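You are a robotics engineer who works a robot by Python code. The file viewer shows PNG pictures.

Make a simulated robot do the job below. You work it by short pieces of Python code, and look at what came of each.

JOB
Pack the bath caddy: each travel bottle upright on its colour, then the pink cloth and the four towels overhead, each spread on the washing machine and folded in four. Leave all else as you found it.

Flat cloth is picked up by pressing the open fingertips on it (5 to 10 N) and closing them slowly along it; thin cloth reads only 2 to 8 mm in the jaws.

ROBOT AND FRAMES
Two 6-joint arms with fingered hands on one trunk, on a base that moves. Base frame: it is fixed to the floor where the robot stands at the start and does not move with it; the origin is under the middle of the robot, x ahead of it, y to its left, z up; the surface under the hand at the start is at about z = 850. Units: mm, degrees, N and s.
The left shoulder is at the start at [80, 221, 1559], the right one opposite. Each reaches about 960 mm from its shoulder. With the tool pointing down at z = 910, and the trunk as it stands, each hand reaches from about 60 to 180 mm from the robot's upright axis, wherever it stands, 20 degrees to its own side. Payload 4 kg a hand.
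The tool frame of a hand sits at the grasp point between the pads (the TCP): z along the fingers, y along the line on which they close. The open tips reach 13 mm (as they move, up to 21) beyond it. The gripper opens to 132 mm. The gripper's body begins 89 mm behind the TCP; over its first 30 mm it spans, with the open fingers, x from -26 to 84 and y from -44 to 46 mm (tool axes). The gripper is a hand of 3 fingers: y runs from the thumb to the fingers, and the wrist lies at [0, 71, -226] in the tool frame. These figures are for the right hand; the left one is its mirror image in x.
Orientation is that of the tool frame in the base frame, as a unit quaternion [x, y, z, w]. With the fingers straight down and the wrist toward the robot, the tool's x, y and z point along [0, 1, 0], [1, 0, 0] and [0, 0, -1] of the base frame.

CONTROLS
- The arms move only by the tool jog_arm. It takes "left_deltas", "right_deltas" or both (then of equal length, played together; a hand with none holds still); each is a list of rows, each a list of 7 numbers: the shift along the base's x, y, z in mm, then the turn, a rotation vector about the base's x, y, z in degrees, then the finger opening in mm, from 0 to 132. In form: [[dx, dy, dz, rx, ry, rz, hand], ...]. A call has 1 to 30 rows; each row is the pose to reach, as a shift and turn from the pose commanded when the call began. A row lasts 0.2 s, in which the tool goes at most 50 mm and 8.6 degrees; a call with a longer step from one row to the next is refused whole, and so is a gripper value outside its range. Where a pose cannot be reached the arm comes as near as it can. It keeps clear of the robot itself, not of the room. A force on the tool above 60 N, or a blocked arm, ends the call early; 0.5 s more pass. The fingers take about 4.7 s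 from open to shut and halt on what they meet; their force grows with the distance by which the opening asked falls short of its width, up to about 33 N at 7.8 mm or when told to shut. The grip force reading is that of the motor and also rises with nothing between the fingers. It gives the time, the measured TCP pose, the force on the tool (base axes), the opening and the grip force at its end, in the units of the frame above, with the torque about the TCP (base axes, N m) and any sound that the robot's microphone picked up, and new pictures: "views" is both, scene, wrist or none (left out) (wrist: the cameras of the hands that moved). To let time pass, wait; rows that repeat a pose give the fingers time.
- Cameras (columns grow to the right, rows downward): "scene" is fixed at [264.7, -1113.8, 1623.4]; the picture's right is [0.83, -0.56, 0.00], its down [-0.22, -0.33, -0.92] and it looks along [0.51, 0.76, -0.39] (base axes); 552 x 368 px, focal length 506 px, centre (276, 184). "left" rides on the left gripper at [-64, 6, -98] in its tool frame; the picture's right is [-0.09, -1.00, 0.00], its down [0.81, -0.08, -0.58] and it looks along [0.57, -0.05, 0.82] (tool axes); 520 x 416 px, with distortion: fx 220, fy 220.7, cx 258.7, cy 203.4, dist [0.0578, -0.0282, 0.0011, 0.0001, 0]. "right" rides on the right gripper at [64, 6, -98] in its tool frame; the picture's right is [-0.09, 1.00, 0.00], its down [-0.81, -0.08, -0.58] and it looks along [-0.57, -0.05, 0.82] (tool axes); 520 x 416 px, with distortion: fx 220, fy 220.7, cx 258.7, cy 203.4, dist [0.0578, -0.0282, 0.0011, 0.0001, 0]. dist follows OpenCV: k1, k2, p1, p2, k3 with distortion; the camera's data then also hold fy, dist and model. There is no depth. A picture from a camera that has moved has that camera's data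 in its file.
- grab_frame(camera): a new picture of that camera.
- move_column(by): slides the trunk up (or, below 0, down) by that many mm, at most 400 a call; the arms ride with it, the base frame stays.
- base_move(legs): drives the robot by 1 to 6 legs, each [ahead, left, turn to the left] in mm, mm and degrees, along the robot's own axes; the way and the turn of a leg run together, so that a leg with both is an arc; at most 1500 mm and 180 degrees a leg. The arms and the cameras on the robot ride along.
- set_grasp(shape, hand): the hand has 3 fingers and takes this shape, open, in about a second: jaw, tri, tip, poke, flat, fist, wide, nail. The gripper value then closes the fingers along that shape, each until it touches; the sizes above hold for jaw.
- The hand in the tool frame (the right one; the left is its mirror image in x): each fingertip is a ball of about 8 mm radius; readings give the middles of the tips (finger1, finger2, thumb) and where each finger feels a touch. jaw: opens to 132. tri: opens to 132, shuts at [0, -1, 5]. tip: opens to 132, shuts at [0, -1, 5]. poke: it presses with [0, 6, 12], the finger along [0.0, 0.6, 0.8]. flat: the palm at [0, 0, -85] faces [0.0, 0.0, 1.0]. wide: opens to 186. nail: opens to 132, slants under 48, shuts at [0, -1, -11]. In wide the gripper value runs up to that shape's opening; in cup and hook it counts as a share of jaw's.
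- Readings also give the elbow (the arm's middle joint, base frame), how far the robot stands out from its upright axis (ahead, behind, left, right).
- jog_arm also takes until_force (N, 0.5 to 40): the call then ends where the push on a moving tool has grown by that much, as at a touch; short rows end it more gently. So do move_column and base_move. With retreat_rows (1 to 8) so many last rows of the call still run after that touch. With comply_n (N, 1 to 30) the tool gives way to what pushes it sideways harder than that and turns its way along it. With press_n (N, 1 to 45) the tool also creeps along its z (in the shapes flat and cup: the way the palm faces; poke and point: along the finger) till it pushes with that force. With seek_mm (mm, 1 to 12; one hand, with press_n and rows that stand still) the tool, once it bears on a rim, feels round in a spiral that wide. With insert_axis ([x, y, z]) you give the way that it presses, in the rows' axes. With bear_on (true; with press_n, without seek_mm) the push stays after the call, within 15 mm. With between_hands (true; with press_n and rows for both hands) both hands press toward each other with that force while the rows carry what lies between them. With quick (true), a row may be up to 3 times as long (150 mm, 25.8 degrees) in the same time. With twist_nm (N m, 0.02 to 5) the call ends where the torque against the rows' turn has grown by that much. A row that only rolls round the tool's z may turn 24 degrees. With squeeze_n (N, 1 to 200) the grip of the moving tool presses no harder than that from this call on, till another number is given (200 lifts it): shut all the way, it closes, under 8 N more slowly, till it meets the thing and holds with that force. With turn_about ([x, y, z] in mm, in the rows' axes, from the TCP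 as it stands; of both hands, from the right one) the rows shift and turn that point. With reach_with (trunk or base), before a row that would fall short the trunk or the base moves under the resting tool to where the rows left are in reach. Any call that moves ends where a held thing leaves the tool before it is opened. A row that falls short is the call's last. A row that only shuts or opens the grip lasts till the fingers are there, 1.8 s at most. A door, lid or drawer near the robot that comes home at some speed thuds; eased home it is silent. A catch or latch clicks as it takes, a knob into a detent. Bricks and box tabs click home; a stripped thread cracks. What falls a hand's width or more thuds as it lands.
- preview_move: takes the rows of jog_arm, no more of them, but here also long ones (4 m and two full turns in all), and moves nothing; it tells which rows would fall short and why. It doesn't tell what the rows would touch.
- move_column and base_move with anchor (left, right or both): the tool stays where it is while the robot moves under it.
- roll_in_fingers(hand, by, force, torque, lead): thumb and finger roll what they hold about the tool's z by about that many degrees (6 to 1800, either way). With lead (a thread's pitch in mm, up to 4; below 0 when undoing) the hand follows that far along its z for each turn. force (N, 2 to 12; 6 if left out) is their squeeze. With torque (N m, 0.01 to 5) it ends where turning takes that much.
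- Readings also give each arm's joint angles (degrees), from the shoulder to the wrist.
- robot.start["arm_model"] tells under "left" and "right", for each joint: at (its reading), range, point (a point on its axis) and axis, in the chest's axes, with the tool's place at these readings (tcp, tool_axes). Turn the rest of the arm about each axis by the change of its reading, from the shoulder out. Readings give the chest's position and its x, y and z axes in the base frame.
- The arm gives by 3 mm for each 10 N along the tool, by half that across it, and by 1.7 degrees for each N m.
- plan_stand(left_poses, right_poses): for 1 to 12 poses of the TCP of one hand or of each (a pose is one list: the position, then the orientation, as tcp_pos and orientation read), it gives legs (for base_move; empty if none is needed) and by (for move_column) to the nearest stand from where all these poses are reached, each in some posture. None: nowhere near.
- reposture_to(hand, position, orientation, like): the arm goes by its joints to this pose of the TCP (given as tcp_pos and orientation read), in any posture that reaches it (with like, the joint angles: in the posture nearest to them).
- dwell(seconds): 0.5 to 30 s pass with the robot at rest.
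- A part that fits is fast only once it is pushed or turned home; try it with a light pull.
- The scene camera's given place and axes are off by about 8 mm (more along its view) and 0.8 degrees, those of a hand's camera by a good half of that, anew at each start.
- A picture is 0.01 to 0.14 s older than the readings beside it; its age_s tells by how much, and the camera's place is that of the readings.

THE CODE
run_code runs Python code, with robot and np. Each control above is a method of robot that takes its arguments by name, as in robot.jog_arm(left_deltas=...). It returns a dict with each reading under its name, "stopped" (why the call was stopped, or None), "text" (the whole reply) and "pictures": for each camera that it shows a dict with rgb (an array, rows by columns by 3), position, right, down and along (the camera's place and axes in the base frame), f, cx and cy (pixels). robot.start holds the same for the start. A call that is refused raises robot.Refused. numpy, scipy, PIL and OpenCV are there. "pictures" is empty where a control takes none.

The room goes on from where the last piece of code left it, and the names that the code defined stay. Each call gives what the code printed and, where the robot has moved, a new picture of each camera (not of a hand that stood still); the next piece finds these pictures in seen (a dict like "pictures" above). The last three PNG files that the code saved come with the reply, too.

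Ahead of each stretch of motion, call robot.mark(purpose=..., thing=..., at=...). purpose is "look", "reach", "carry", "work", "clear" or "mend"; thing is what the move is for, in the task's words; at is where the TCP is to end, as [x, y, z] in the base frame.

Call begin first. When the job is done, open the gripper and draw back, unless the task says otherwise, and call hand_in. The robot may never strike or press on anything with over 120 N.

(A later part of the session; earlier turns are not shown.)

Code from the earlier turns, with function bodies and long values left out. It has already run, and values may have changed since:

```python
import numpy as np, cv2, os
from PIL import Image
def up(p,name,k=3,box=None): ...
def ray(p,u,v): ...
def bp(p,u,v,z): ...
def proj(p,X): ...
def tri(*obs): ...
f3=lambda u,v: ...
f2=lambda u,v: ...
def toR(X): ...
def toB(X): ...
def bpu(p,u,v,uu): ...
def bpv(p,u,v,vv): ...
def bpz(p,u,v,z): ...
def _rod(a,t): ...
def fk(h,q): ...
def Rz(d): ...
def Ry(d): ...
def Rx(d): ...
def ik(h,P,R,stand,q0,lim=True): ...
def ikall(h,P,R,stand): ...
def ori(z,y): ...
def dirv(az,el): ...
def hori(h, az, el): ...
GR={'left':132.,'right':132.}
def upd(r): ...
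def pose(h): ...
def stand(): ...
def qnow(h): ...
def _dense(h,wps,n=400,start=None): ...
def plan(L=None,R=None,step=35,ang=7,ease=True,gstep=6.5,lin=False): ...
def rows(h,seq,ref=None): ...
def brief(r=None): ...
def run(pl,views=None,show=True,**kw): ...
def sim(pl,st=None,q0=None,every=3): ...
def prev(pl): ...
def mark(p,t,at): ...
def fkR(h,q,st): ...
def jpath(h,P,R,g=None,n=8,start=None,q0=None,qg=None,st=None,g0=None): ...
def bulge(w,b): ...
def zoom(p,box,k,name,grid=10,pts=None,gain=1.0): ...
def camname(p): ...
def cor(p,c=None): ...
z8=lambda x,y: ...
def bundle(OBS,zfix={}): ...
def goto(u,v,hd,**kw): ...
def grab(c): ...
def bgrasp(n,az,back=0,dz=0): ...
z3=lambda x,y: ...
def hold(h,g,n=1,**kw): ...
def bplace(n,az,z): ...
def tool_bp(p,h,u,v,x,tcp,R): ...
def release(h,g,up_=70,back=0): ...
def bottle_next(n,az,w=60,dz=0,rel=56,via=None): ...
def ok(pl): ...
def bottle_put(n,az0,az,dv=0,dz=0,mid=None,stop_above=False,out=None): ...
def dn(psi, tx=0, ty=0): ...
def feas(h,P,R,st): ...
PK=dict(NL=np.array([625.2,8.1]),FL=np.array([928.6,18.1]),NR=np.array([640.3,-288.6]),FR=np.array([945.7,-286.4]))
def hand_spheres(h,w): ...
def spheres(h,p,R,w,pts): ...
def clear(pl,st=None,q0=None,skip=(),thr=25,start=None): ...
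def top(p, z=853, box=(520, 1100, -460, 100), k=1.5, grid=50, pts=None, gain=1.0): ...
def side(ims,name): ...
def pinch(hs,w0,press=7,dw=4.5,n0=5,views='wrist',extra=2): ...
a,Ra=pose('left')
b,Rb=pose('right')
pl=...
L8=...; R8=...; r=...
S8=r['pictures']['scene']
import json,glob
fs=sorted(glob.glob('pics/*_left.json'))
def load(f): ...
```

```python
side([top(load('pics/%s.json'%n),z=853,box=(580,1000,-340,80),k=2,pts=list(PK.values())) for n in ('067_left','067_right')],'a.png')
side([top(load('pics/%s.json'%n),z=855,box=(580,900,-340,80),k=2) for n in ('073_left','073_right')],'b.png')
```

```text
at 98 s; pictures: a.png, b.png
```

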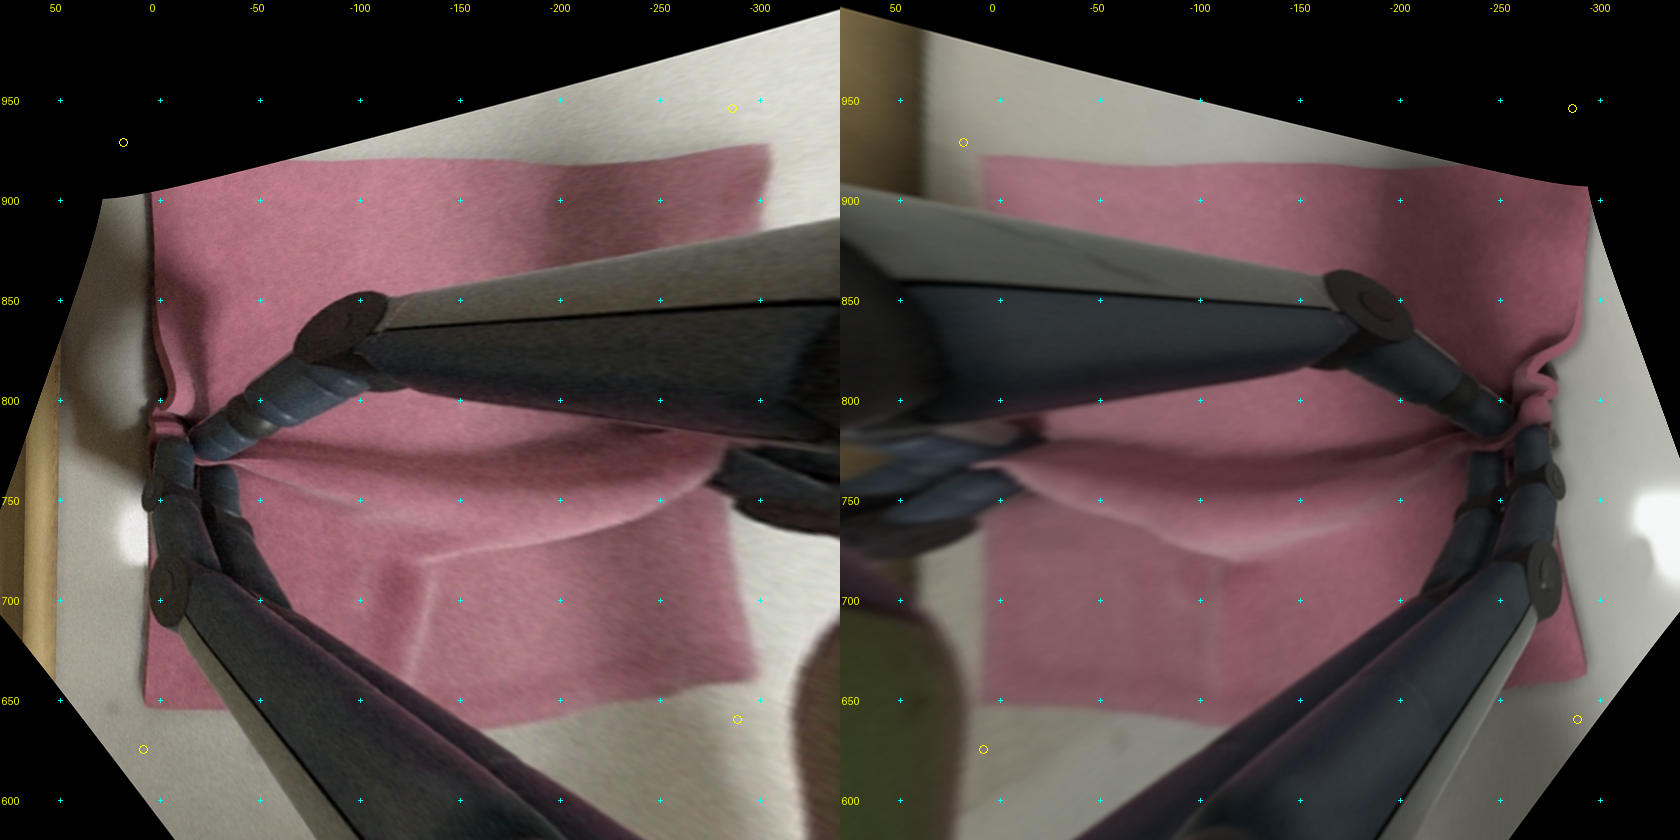

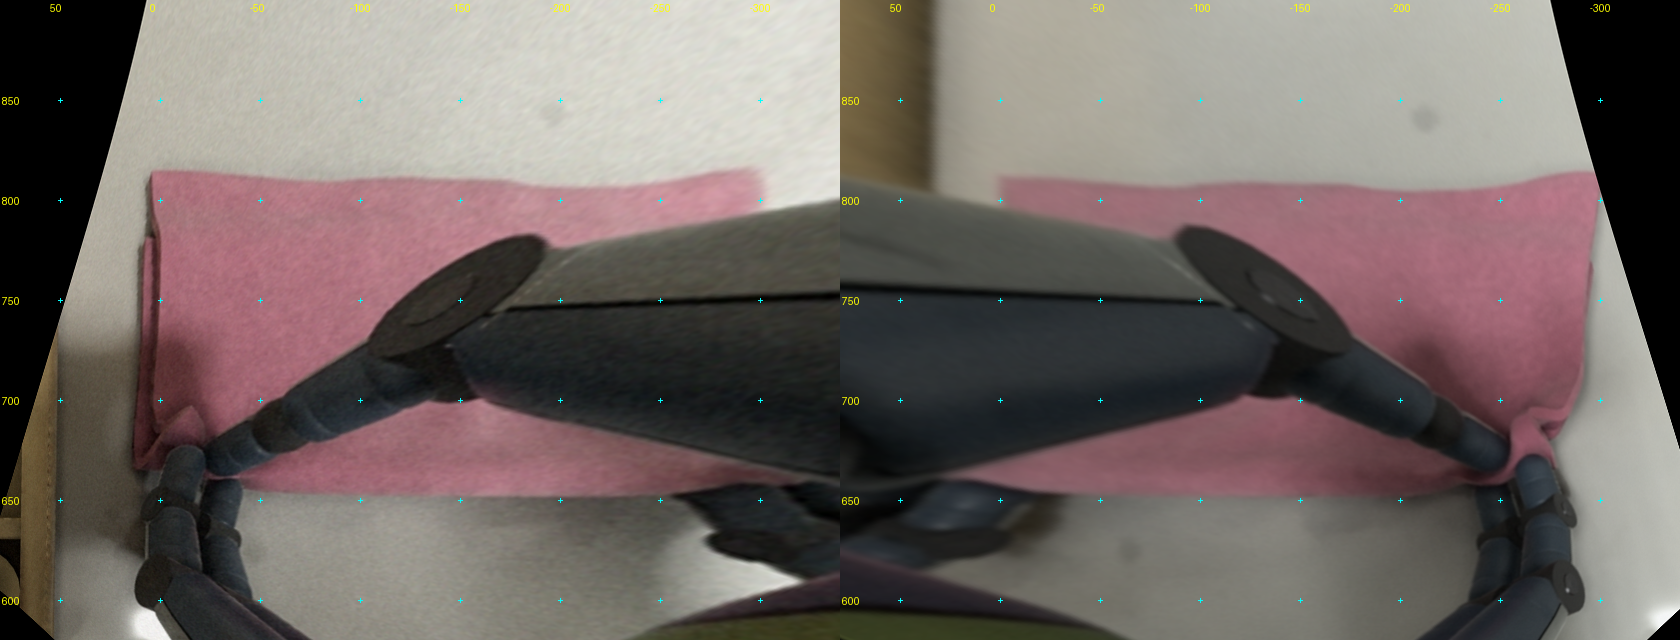

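```python
mark('mend','pink cloth',[692,-148,868])
r=run(plan(L=[([730,-148,874],dn(90),62)],step=22),show=False)
d=toB([-1,0,0])
rw=[[0,0,0,0,0,0,62]]*4+[[*(d*x),0,0,0,62] for x in (4,10,16,22,28,34,38)]
r=upd(robot.jog_arm(left_deltas=[[float(x) for x in q] for q in rw],press_n=3,views='both'));brief(r)
L9=r['pictures']['left'];L9['_n']='left';R9=grab('right')
side([top(p,z=857,box=(580,900,-340,80),k=2) for p in (L9,R9)],'a.png')
```

```text
t 102.1 stopped None stand [ 171.1 -138.4    0.  1400.2]
  left [ 691.8 -148.3  869.4] z [-0.0, -0.0, -1.0] y [0.0, 1.0, -0.0] w 61.9 gf 0.1 F [ 1.2 -0.   3. ] q [-20.  13.  92.  37. -89. 115.]
  right [ 720.7 -395.2  989.4] z [0.17, 0.0, -0.98] y [-0.81, -0.57, -0.14] w 42.6 gf 0.0 F [-0.3  0.3 -0.3] q [ 12.   6. 120.  30. -86. 140.]
   | left joints allow a turn about the tool's z of: [40.0, -50.0]
at 102 s; pictures: scene, left, a.png
```

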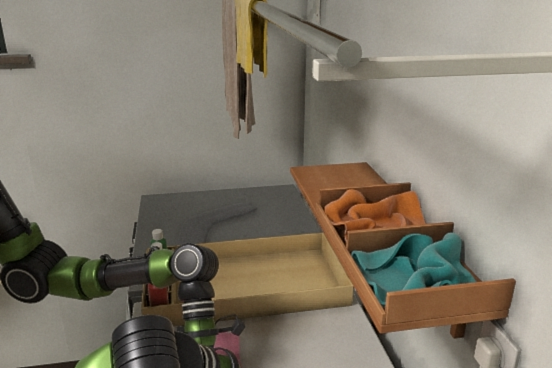

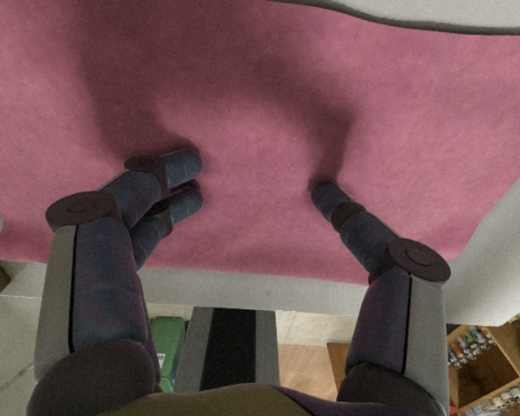

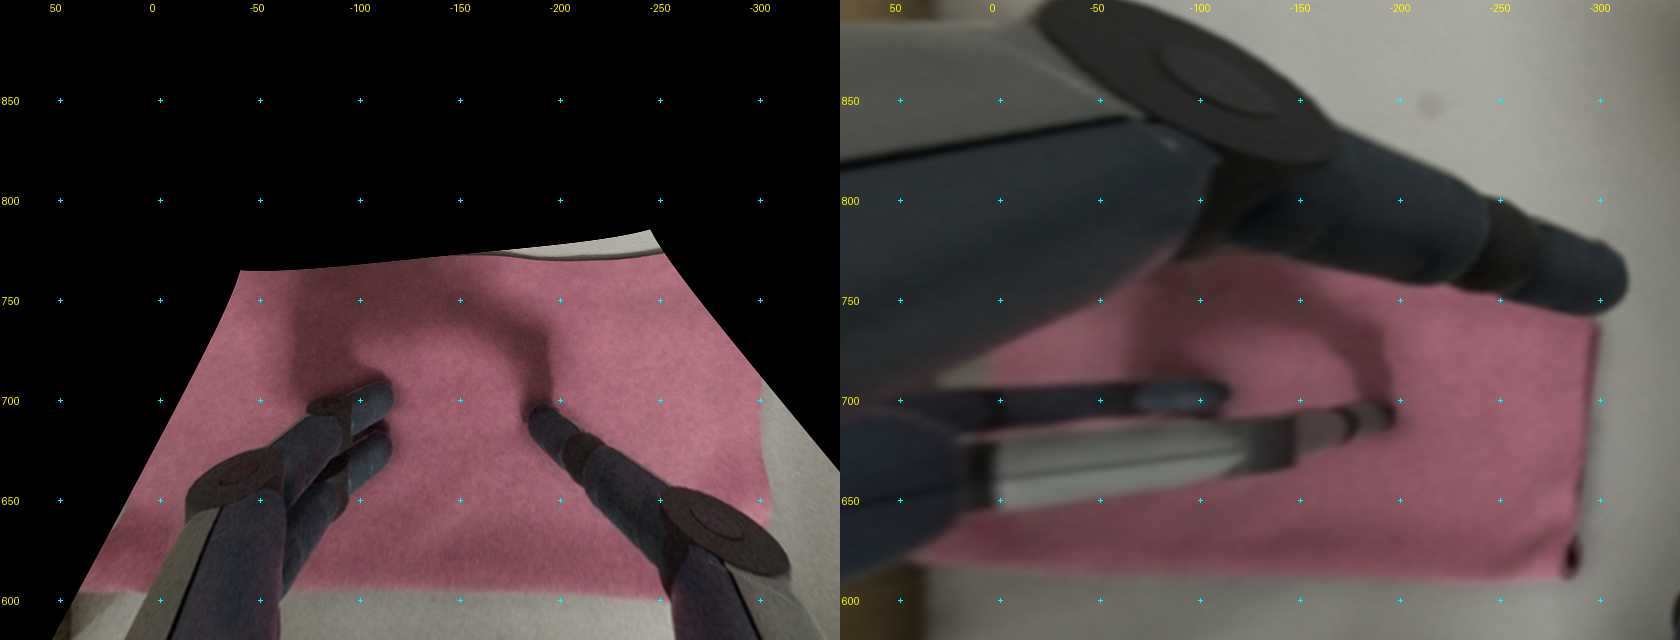

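```python
a,Ra=pose('left');b,Rb=pose('right')
pl=plan(L=[(a+[2,2,22],Ra,58),([745,-70,915],dn(90),48),([765,-42,900],dn(90),42)],
        R=[(b+[10,25,-15],dn(-130,6),42),([757,-280,930],dn(-98),42),([765,-252,900],dn(-90),42)],step=25)
clear(pl)
if ok(pl):
    mark('mend','pink cloth',[765,-42,866])
    r=run(pl,views='wrist');La=r['pictures']['left'];La['_n']='left';Ra_=r['pictures']['right'];Ra_['_n']='right'
    side([top(p,z=855,box=(580,900,-340,80),k=2,pts=[(765,-42),(765,-252)]) for p in (La,Ra_)],'a.png')
```

```text
left 10 rows ikerr 0.0 qmin [-20.  14.  84.  37. -99. 105.] qmax [ -6.  22.  93.  40. -90. 116.] maxdq 3.0
right 10 rows ikerr 0.0 qmin [  -4.    8.   84.   31. -101.  104.] qmax [ 11.  22. 117.  41. -88. 138.] maxdq 5.0
arm-arm 80 row 8
{('left', 'wm'): (12, 'row', 0, 'sph', 0)}
t 104.7 stopped None stand [ 171.1 -138.4    0.  1400.2]
  left [765.  -41.6 898.9] z [-0.0, 0.0, -1.0] y [0.0, 1.0, 0.0] w 41.0 gf 0.0 F [ 0.7 -0.4 -0.4] q [ -6.  21.  85.  40. -99. 105.]
  right [ 765.2 -250.8  900.1] z [0.0, -0.0, -1.0] y [-0.0, -1.0, 0.0] w 41.0 gf 0.1 F [ 0.1  0.3 -0.2] q [  -4.   21.   86.   40. -100.  104.]
   | left joints allow a turn about the tool's z of: [30.0, -70.0]
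   | right joints allow a turn about the tool's z of: [70.0, -20.0]
at 105 s; pictures: scene, right, left, a.png
```

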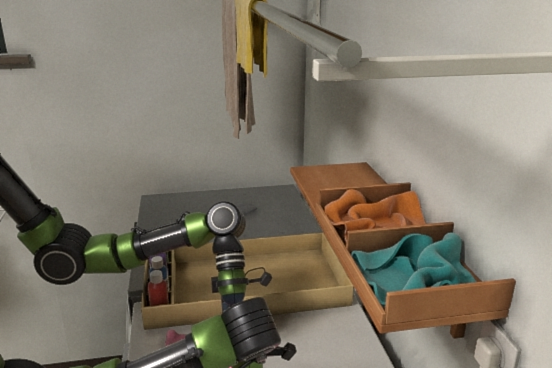

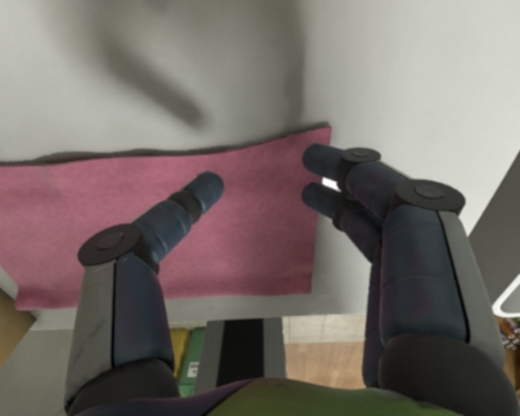

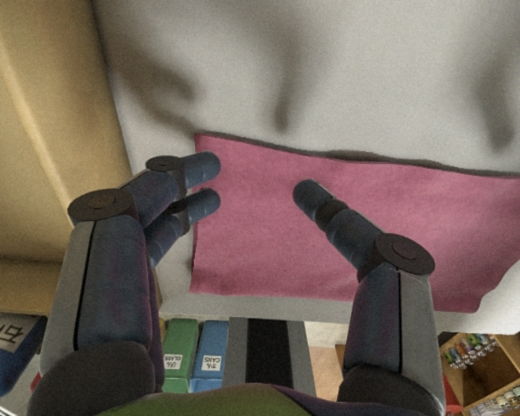

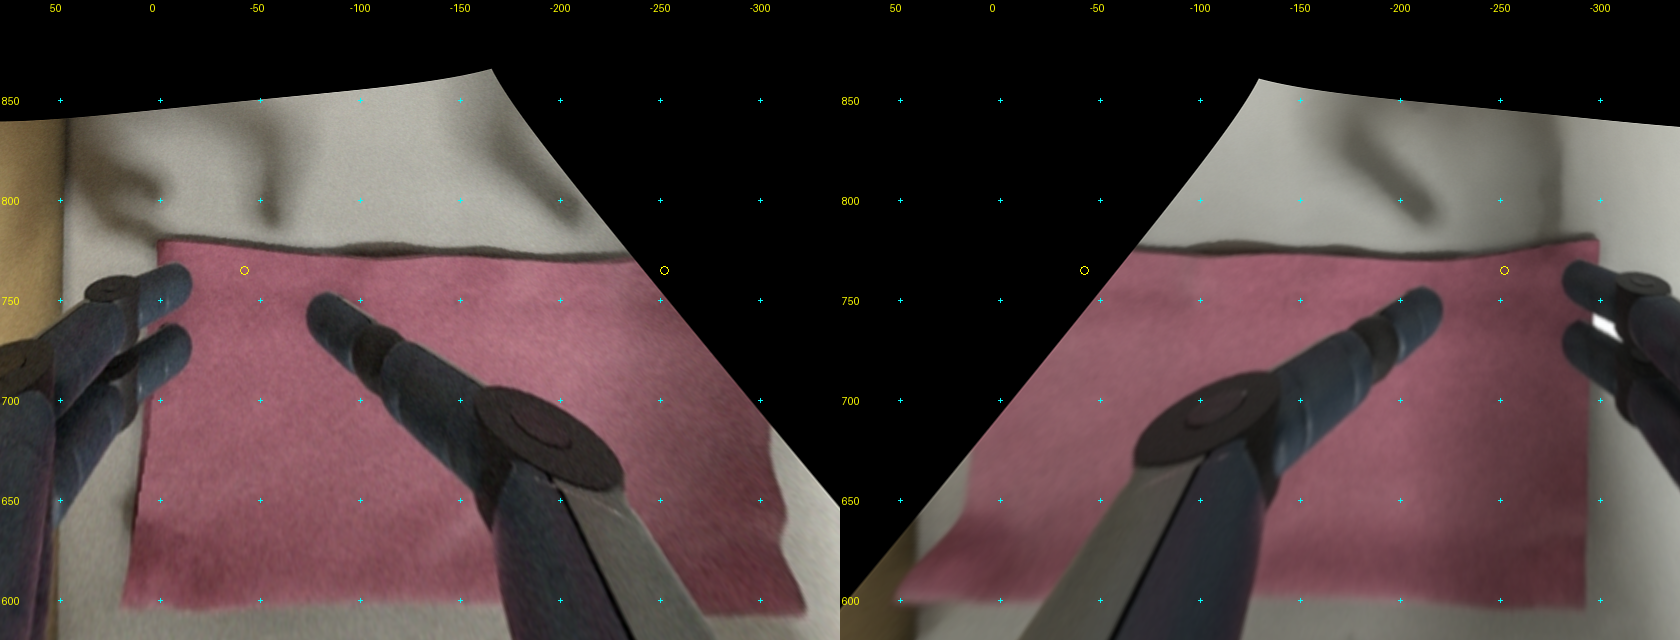

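```python
r=run(plan(L=[([765,-40,871],dn(90),41)],R=[([762,-255,871],dn(-90),41)],step=18),show=False)
r=pinch(['left','right'],41,press=6,n0=4)
```

```text
t 111.3 stopped None stand [ 171.1 -138.4    0.  1400.2]
  left [765.1 -39.4 863. ] z [0.01, 0.0, -1.0] y [0.0, 1.0, 0.0] w 6.5 gf 32.6 F [0.7 0.7 4.6] q [ -6.  20.  80.  40. -94. 101.]
  right [ 762.1 -255.5  864.2] z [-0.0, 0.0, -1.0] y [0.0, -1.0, -0.0] w 7.8 gf 32.6 F [ 0.6 -0.3  4.8] q [ -4.  20.  81.  40. -96. 100.]
   | left joints allow a turn about the tool's z of: [40.0, -70.0]
   | right joints allow a turn about the tool's z of: [70.0, -30.0]
left tips [[-11.9, 2.1, 0.9], [11.3, 4.0, 2.0], [-0.4, -0.8, -2.2]]
right tips [[11.6, 4.9, 1.3], [-12.2, 7.9, 2.8], [-0.3, -6.6, 0.0]]
at 111 s; pictures: scene, right, left
```

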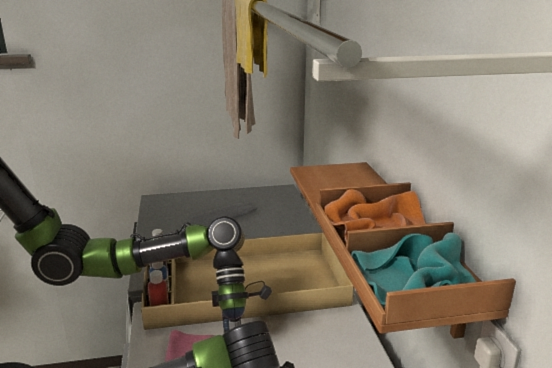

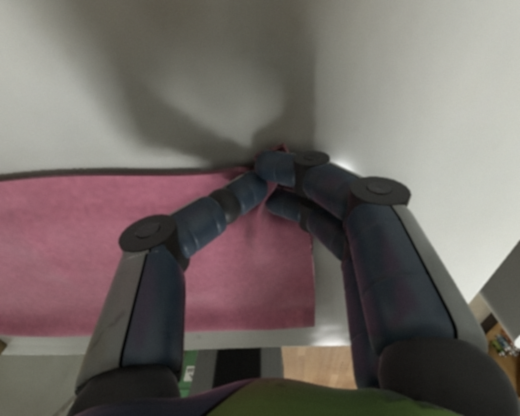

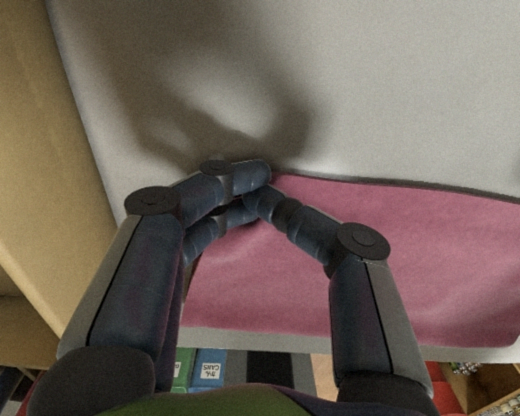

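```python
def pics(r):
    out={}
    for k,p in r['pictures'].items(): p['_n']=k;out[k]=p
    return out
P=pics(r)
zoom(P['left'],(170,120,370,300),5,'a.png',grid=0,gain=1.8);zoom(P['right'],(170,120,370,300),5,'b.png',grid=0,gain=1.8)
side([top(P[h],z=855,box=(580,900,-340,80),k=2) for h in ('left','right')],'c.png')
print(r['text'])
```

```text
t: 111.3
left_tcp_pos: [685.9, -341.2, 863.0]
left_orientation: [0.204, 0.979, 0.0, 0.003]
left_wrist_force: [0.9, 0.4, 4.6]
left_mean force: [0.3, -0.18, 4.7]
left_ft_torque: [0.0, 0.07, -0.02]
left_grip_width: 6.5
left_gripper_force: 32.6
left_shape: jaw
left_fingertips: [[-11.9, 2.1, 0.9], [11.3, 4.0, 2.0], [-0.4, -0.8, -2.2]]
left_joint angles: [-5.8, 20.5, 0.0, 80.5, 39.8, -94.5, 101.2]
left_elbow: [412.0, -107.0, 1062.0]
right_tcp_pos: [597.0, -538.2, 864.2]
right_orientation: [0.979, -0.203, 0.0, -0.002]
right_wrist_force: [0.4, -0.5, 4.8]
right_mean force: [0.29, 0.09, 4.88]
right_ft_torque: [-0.04, 0.08, -0.01]
right_grip_width: 7.8
right_gripper_force: 32.6
right_shape: jaw
right_fingertips: [[11.6, 4.9, 1.3], [-12.2, 7.9, 2.8], [-0.3, -6.6, 0.0]]
right_joint angles: [-3.7, 20.0, 0.0, 81.3, 40.3, -96.3, 99.9]
right_elbow: [244.0, -486.0, 1061.0]
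left joints allow a turn about the tool's z of: [40.0, -70.0]
right joints allow a turn about the tool's z of: [70.0, -30.0]
trunk travel left (down, up): [-653.0, 187.0]
robot x, y, heading: [101.7, -195.1, -23.5]
stands out: [680.0, 290.0, 300.0, 300.0]
chest position: [107.8, -196.8, 1400.2]
chest axes: [[0.9162, -0.4008, -0.0021], [0.4008, 0.9162, 0.0], [0.0019, -0.0009, 1.0]]
at 111 s; pictures: a.png, b.png, c.png
```

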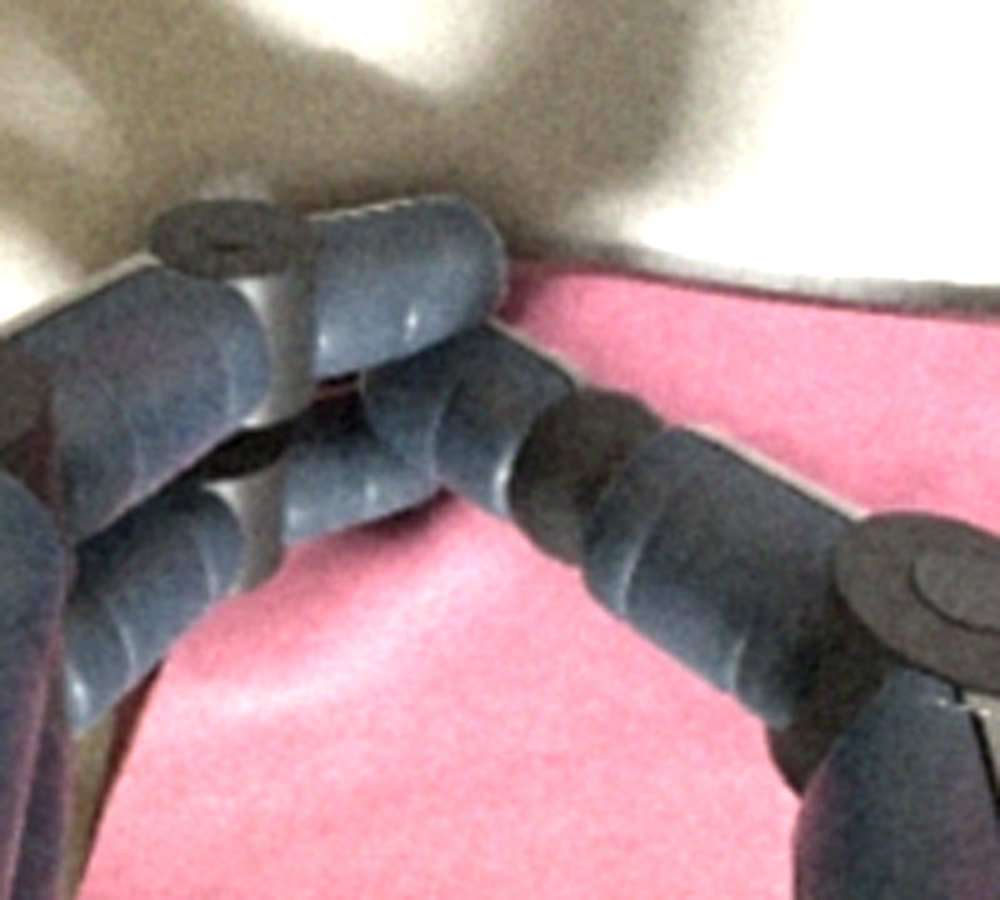

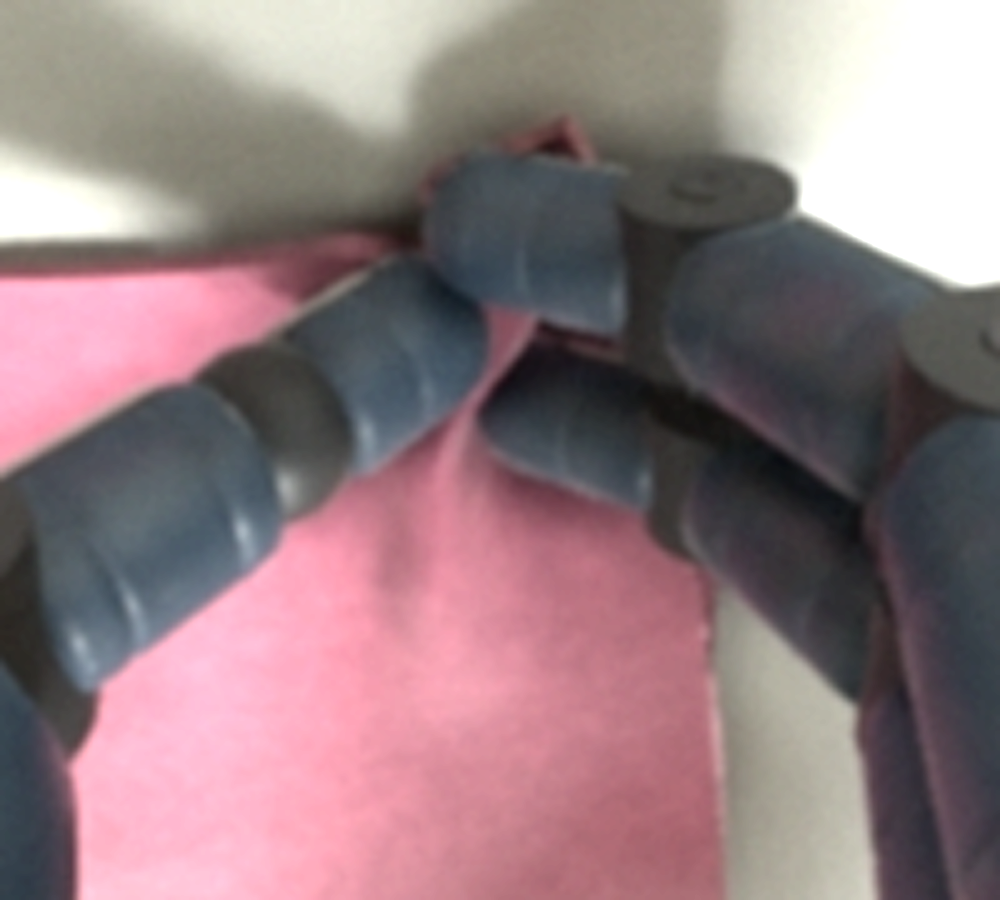

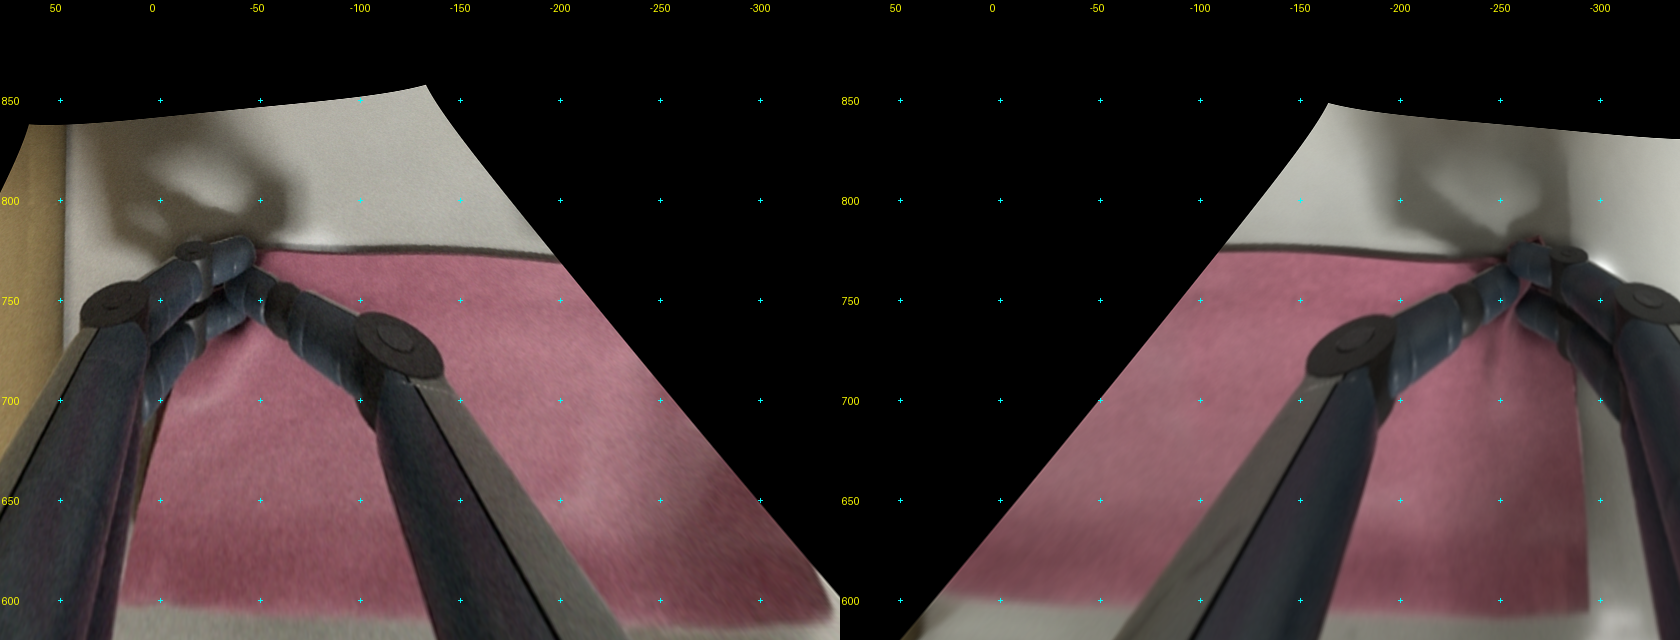

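```python
a,Ra=pose('left');GR['left']=6
def dn2(psi,tx=0,ty=0,th=2.0):
    # as dn, rolled so that the thumb tip is a little lower than the finger tips
    R=dn(psi,tx,ty);return R@Rx(-th)
print(np.round(dn2(90)[:,1],3))
pl=plan(L=[(a+[0,0,12],Ra,10),([763,-62,886],dn2(90),42)],step=15,gstep=8)
clear(pl)
r=run(pl,views='wrist');P=pics(r)
side([top(P['left'],z=855,box=(660,820,-180,40),k=4,grid=20,gain=1.4)],'a.png')
```

```text
[0. 1. 0.]
left 6 rows ikerr 0.0 qmin [ -9.  21.  80.  38. -96. 102.] qmax [ -6.  22.  82.  40. -95. 106.] maxdq 1.0
arm-arm 72 row 5
{('left', 'wm'): (8, 'row', 0, 'sph', 5)}
t 113.0 stopped None stand [ 171.1 -138.4    0.  1400.2]
  left [762.6 -61.9 884. ] z [-0.0, 0.03, -1.0] y [0.0, 1.0, 0.03] w 41.0 gf 0.0 F [ 0.4  0.1 -0.9] q [ -9.  21.  83.  38. -96. 106.]
  right [ 762.1 -255.5  864.2] z [-0.0, 0.0, -1.0] y [0.0, -1.0, -0.0] w 7.8 gf 33.0 F [ 0.2 -0.4  4.7] q [ -4.  20.  81.  40. -96. 100.]
   | left joints allow a turn about the tool's z of: [30.0, -60.0]
at 113 s; pictures: scene, left, a.png
```

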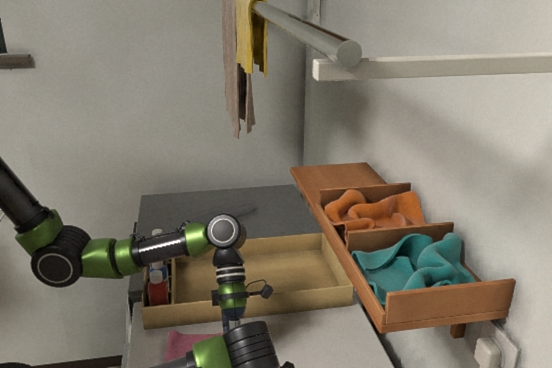

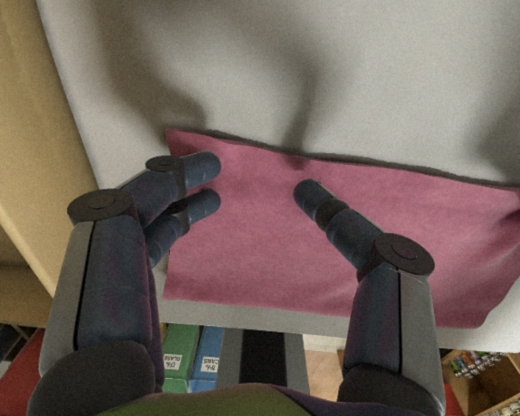

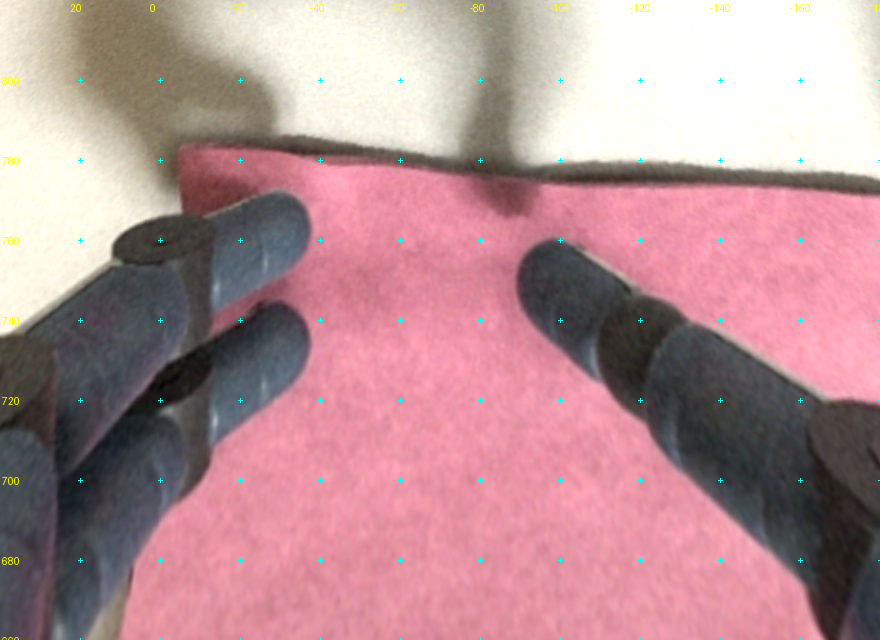

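```python
def pinch(hs,w0,press=8,dw=4.5,n0=4,views='wrist',extra=1,anchor=1.0):
    gs=[w0]*n0+list(np.arange(w0-dw,3.5,-dw))+[0]*extra;args={}
    for h in hs:
        y=pose(h)[1][:,1].copy();y[2]=0;y=toB(y/np.linalg.norm(y))
        args[h+'_deltas']=[[*map(float,-y*anchor*(w0-max(g,4))/2),0,0,0,float(g)] for g in gs]
    r=upd(robot.jog_arm(**args,press_n=press,squeeze_n=200,**({'views':views} if views else {})))
    for h in hs: GR[h]=0
    brief(r)
    for h in hs: print(h,'tips',r[h+'_fingertips'])
    return r
r=run(plan(L=[([765,-48,871],dn2(90),46)],step=12),show=False)
r=pinch(['left'],46);P=pics(r)
zoom(P['left'],(170,120,370,300),4,'a.png',grid=0,gain=1.6)
```

```text
t 117.4 stopped None stand [ 171.1 -138.4    0.  1400.2]
  left [766.  -68.1 863. ] z [0.0, 0.04, -1.0] y [0.0, 1.0, 0.04] w 12.7 gf 32.2 F [-0.3  2.   7.1] q [-10.  22.  79.  37. -92. 104.]
  right [ 761.7 -255.3  864.2] z [-0.0, 0.0, -1.0] y [0.0, -1.0, -0.0] w 7.8 gf 32.9 F [ 0.2 -0.   4.8] q [ -4.  20.  81.  40. -96. 100.]
   | left joints allow a turn about the tool's z of: [40.0, -60.0]
left tips [[-11.9, 8.2, 1.8], [11.6, 7.4, 2.2], [0.0, -5.1, -1.0]]
at 117 s; pictures: scene, left, a.png
```

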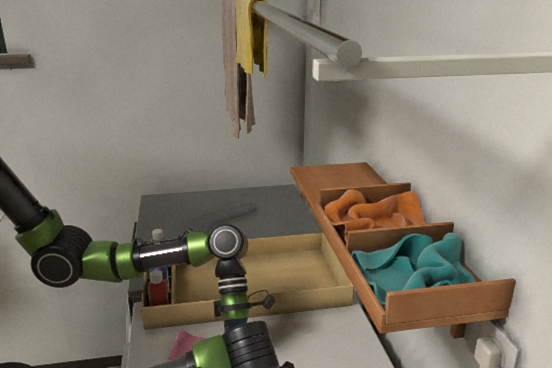

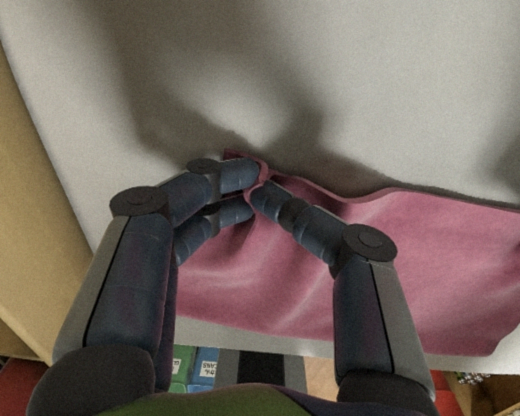

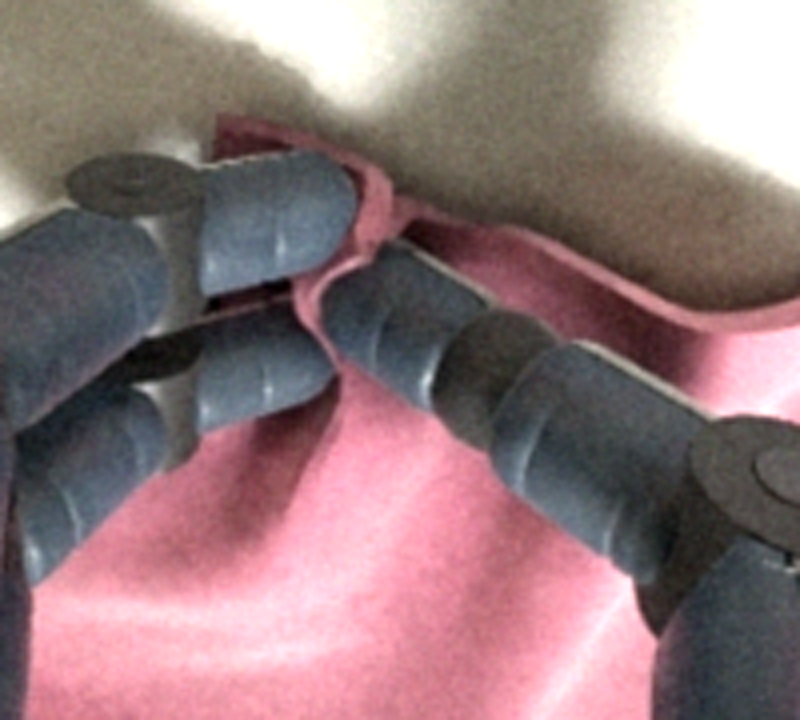

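```python
W=[(758,885,0,-64),(732,935,5,-58),(680,972,12,-55),(612,984,20,-55)]
pl=plan(L=[([u,v,z],dn(95,t)) for u,z,t,v in W],R=[([u-3,-255,z],dn(-95,t)) for u,z,t,v in W],step=18)
clear(pl)
if ok(pl):
    mark('mend','pink cloth',[612,-55,984])
    r=run(pl,views='both');P=pics(r)
    side([top(P[h],z=854,box=(540,860,-340,80),k=2) for h in ('left','right')],'c.png')
```

```text
left 13 rows ikerr 0.0 qmin [-14.  -8.  80.  33. -99. 106.] qmax [ -9.  21. 134.  39. -92. 115.] maxdq 5.0
right 13 rows ikerr 0.0 qmin [  -7.   -9.   82.   37. -101.  102.] qmax [ -4.  20. 135.  40. -95. 112.] maxdq 5.0
arm-arm 73 row 0
{('left', 'wm'): (9, 'row', 0, 'sph', 5), ('right', 'wm'): (10, 'row', 0, 'sph', 5)}
t 120.5 stopped None stand [ 171.1 -138.4    0.  1400.2]
  left [611.3 -55.6 980.8] z [0.34, -0.0, -0.94] y [-0.09, 1.0, -0.04] w 11.2 gf 33.1 F [ 0.5 -0.1 -1.3] q [-14.  -9. 134.  33. -92. 113.]
  right [ 609.1 -255.   981.9] z [0.34, -0.0, -0.94] y [-0.08, -1.0, -0.03] w 7.6 gf 33.2 F [ 0.2  0.2 -0.6] q [ -7. -10. 135.  37. -96. 108.]
   | left joints allow a turn about the tool's z of: [30.0, -50.0]
   | right joints allow a turn about the tool's z of: [60.0, -20.0]
at 121 s; pictures: scene, right, left, c.png
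```

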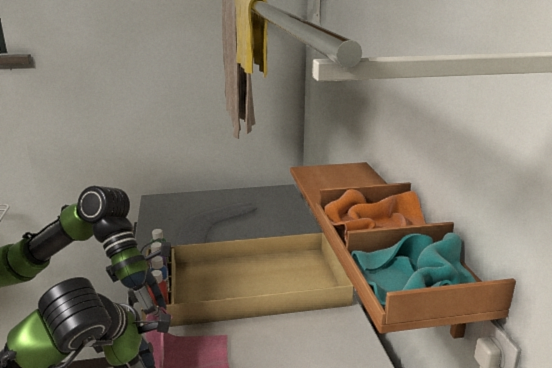

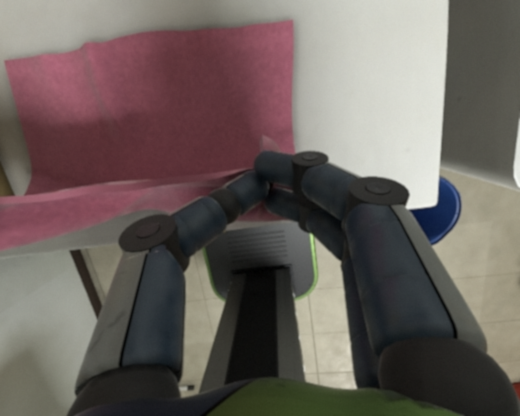

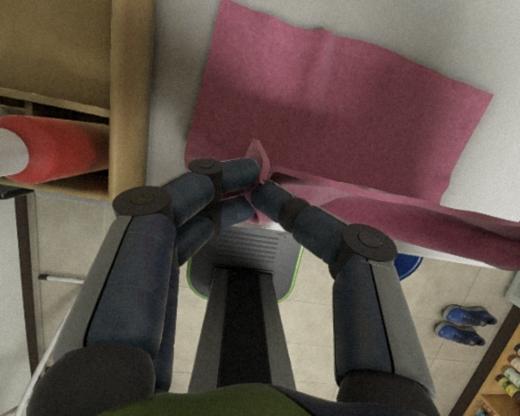

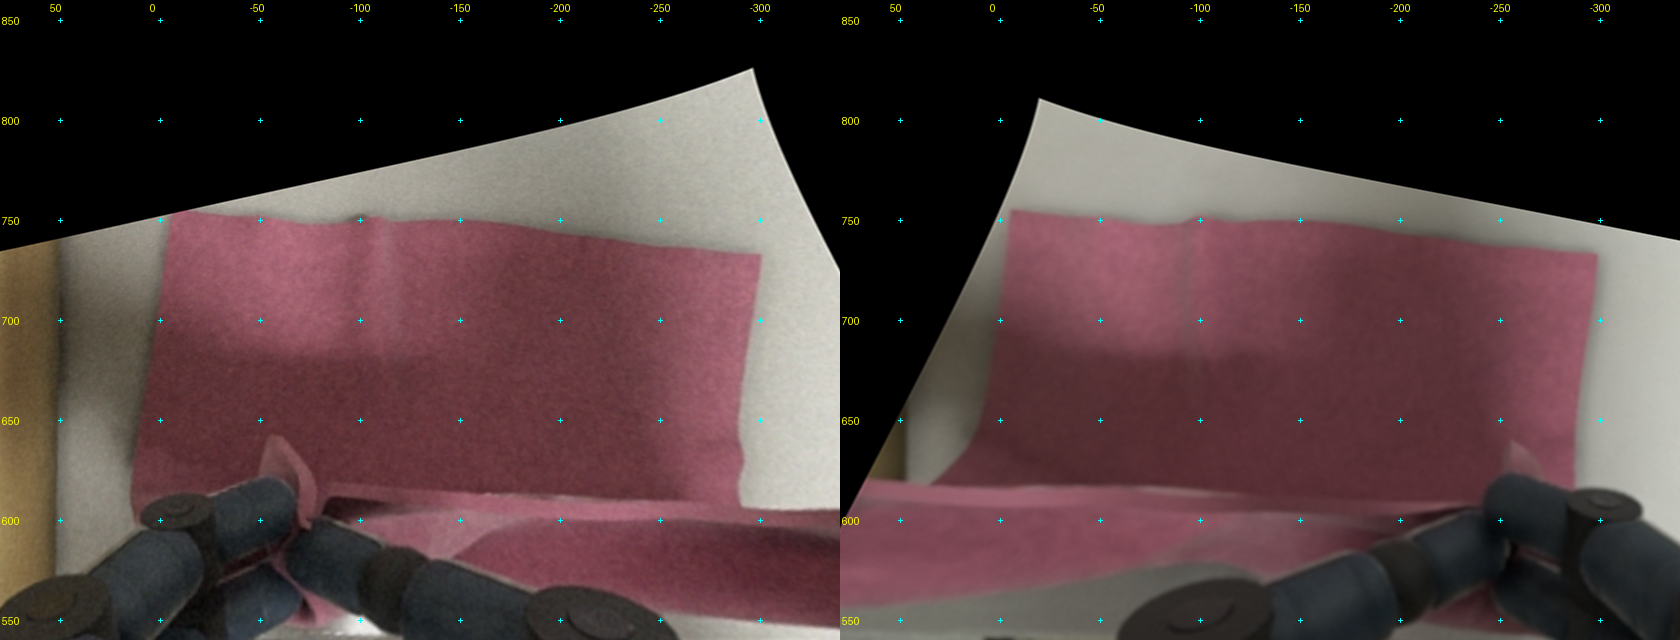

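```python
W=[(664,968,14),(707,925,6),(732,884,0),(737,870,0)]
pl=plan(L=[([u,-55,z],dn(92,t)) for u,z,t in W],R=[([u-11*(u-611)/126,-258,z],dn(-92,t)) for u,z,t in W],step=16)
a,Ra,_=pl['left'][-1];b,Rb,_=pl['right'][-1]
for w in (14,22,30,38):
    pl['left'].append((a+[0,(w-10)*.4,0],Ra,w));pl['right'].append((b+[0,-(w-8)*.3,0],Rb,w))
a2=pl['left'][-1][0];b2=pl['right'][-1][0]
clear(pl,skip=('wm',))
if ok(pl):
    mark('mend','pink cloth',a)
    r=run(pl,show=False)
    pl=plan(L=[(a2+[0,0,25],Ra,44),([700,-115,935],dn2(91),56),([675,-146,950],dn2(90),64)],R=[(b2+[0,0,25],Rb,42),([725,-335,950],dn(-115,5),44),([715,-390,990],dn(-135,10),46)],step=25)
    clear(pl,skip=('wm',))
    mark('reach','pink cloth',[675,-146,868])
    r=run(pl,views='both');P=pics(r)
    side([top(P[h],z=856,box=(540,860,-340,80),k=2) for h in ('left','right')],'c.png')
```

```text
left 17 rows ikerr 0.0 qmin [-13.  -7.  86.  34. -99. 105.] qmax [ -7.  17. 132.  40. -93. 113.] maxdq 5.0
right 17 rows ikerr 0.0 qmin [  -7.   -7.   89.   37. -102.  103.] qmax [ -3.  15. 133.  40. -97. 108.] maxdq 4.0
arm-arm 85 row 0
{}
left 9 rows ikerr 0.0 qmin [ -21.   15.   88.   36. -100.  106.] qmax [ -7.  17. 103.  40. -96. 124.] maxdq 3.0
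right 9 rows ikerr 0.0 qmin [  -3.    7.   91.   34. -100.  104.] qmax [ 12.  15. 119.  41. -91. 132.] maxdq 4.0
arm-arm 90 row 2
{}
t 127.1 stopped None stand [ 171.1 -138.4    0.  1400.2]
  left [ 675.6 -145.1  949.8] z [0.0, 0.04, -1.0] y [-0.0, 1.0, 0.04] w 63.5 gf 0.0 F [ 1.3 -0.1 -0.3] q [ -22.   15.  104.   35. -100.  124.]
  right [ 715.  -390.5  989.2] z [0.17, 0.0, -0.99] y [-0.69, -0.71, -0.12] w 45.8 gf 0.0 F [-0.   0.3 -0.7] q [ 12.   7. 120.  35. -91. 132.]
   | left joints allow a turn about the tool's z of: [20.0, -50.0]
   | right joints allow a turn about the tool's z of: [40.0, -40.0]
at 127 s; pictures: scene, right, left, c.png
```

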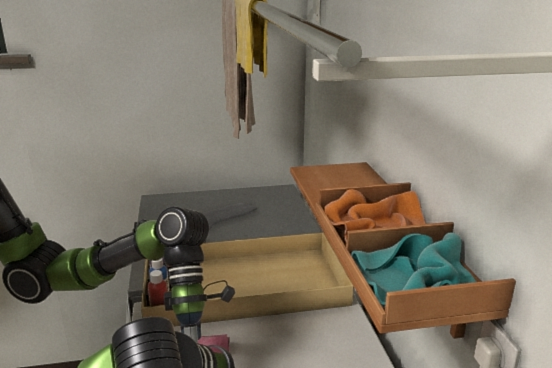

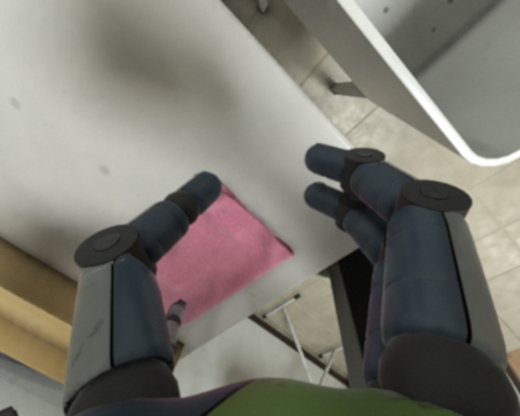

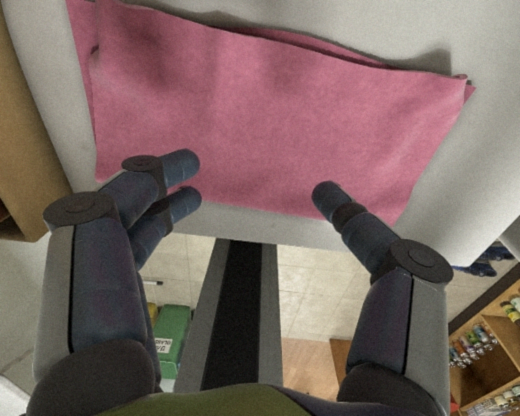

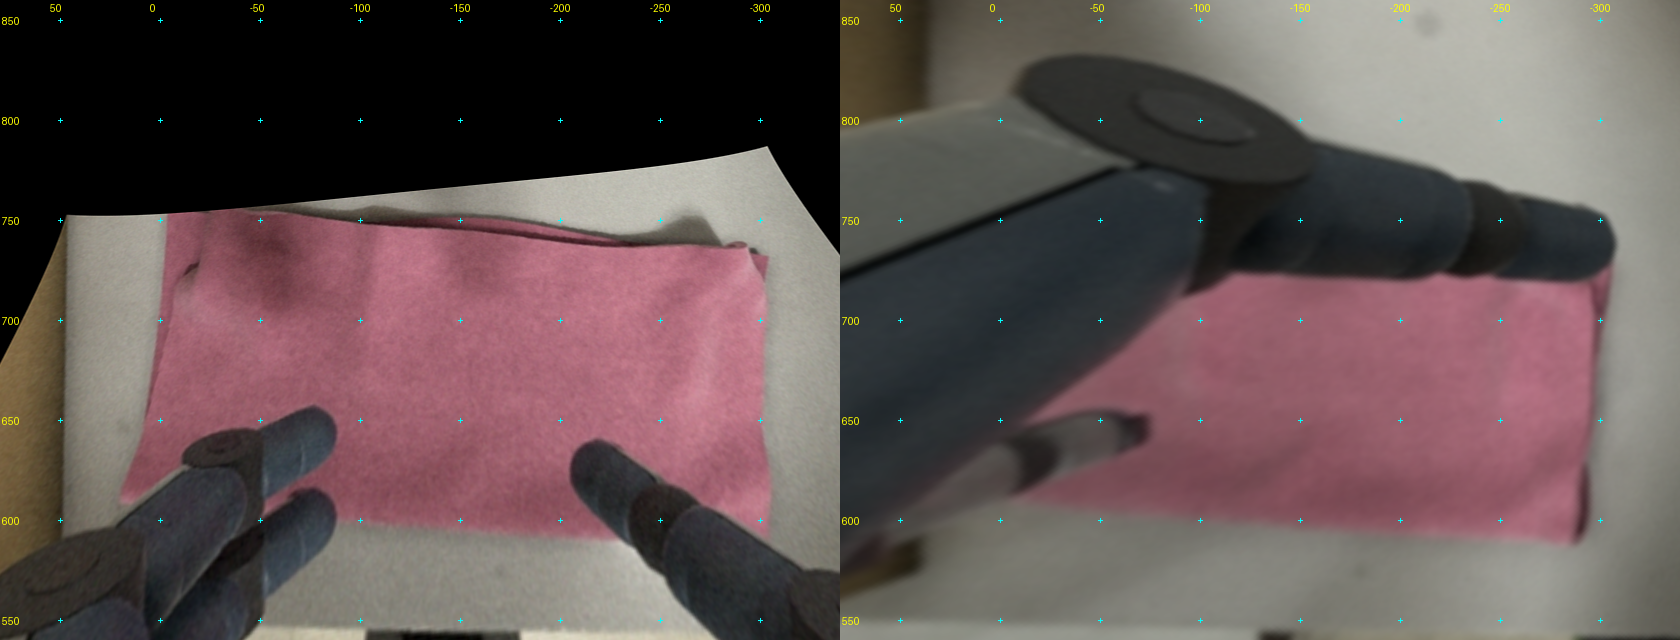

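```python
r=run(plan(L=[([673,-151,874],dn2(87,th=2.5),62)],step=22),show=False)
mark('work','pink cloth',[673,-151,867])
r=pinch(['left'],62,press=9,anchor=0,views='both');P=pics(r);P['right']=grab('right')
side([top(P[h],z=856,box=(540,860,-340,80),k=2) for h in ('left','right')],'c.png')
```

```text
t 135.9 stopped None stand [ 171.1 -138.4    0.  1400.2]
  left [ 672.8 -151.   865.8] z [0.0, 0.05, -1.0] y [0.05, 1.0, 0.05] w 15.4 gf 32.9 F [0.8 0.5 7.5] q [-22.  12.  94.  35. -91. 115.]
  right [ 714.7 -390.3  989.4] z [0.17, 0.0, -0.99] y [-0.69, -0.71, -0.12] w 45.8 gf 0.1 F [ 0.3  0.1 -0.8] q [ 12.   7. 120.  35. -91. 132.]
   | left joints allow a turn about the tool's z of: [40.0, -50.0]
left tips [[-12.0, 11.1, 3.8], [12.2, 11.5, 3.1], [-0.2, -9.5, 0.8]]
at 136 s; pictures: scene, left, c.png
```

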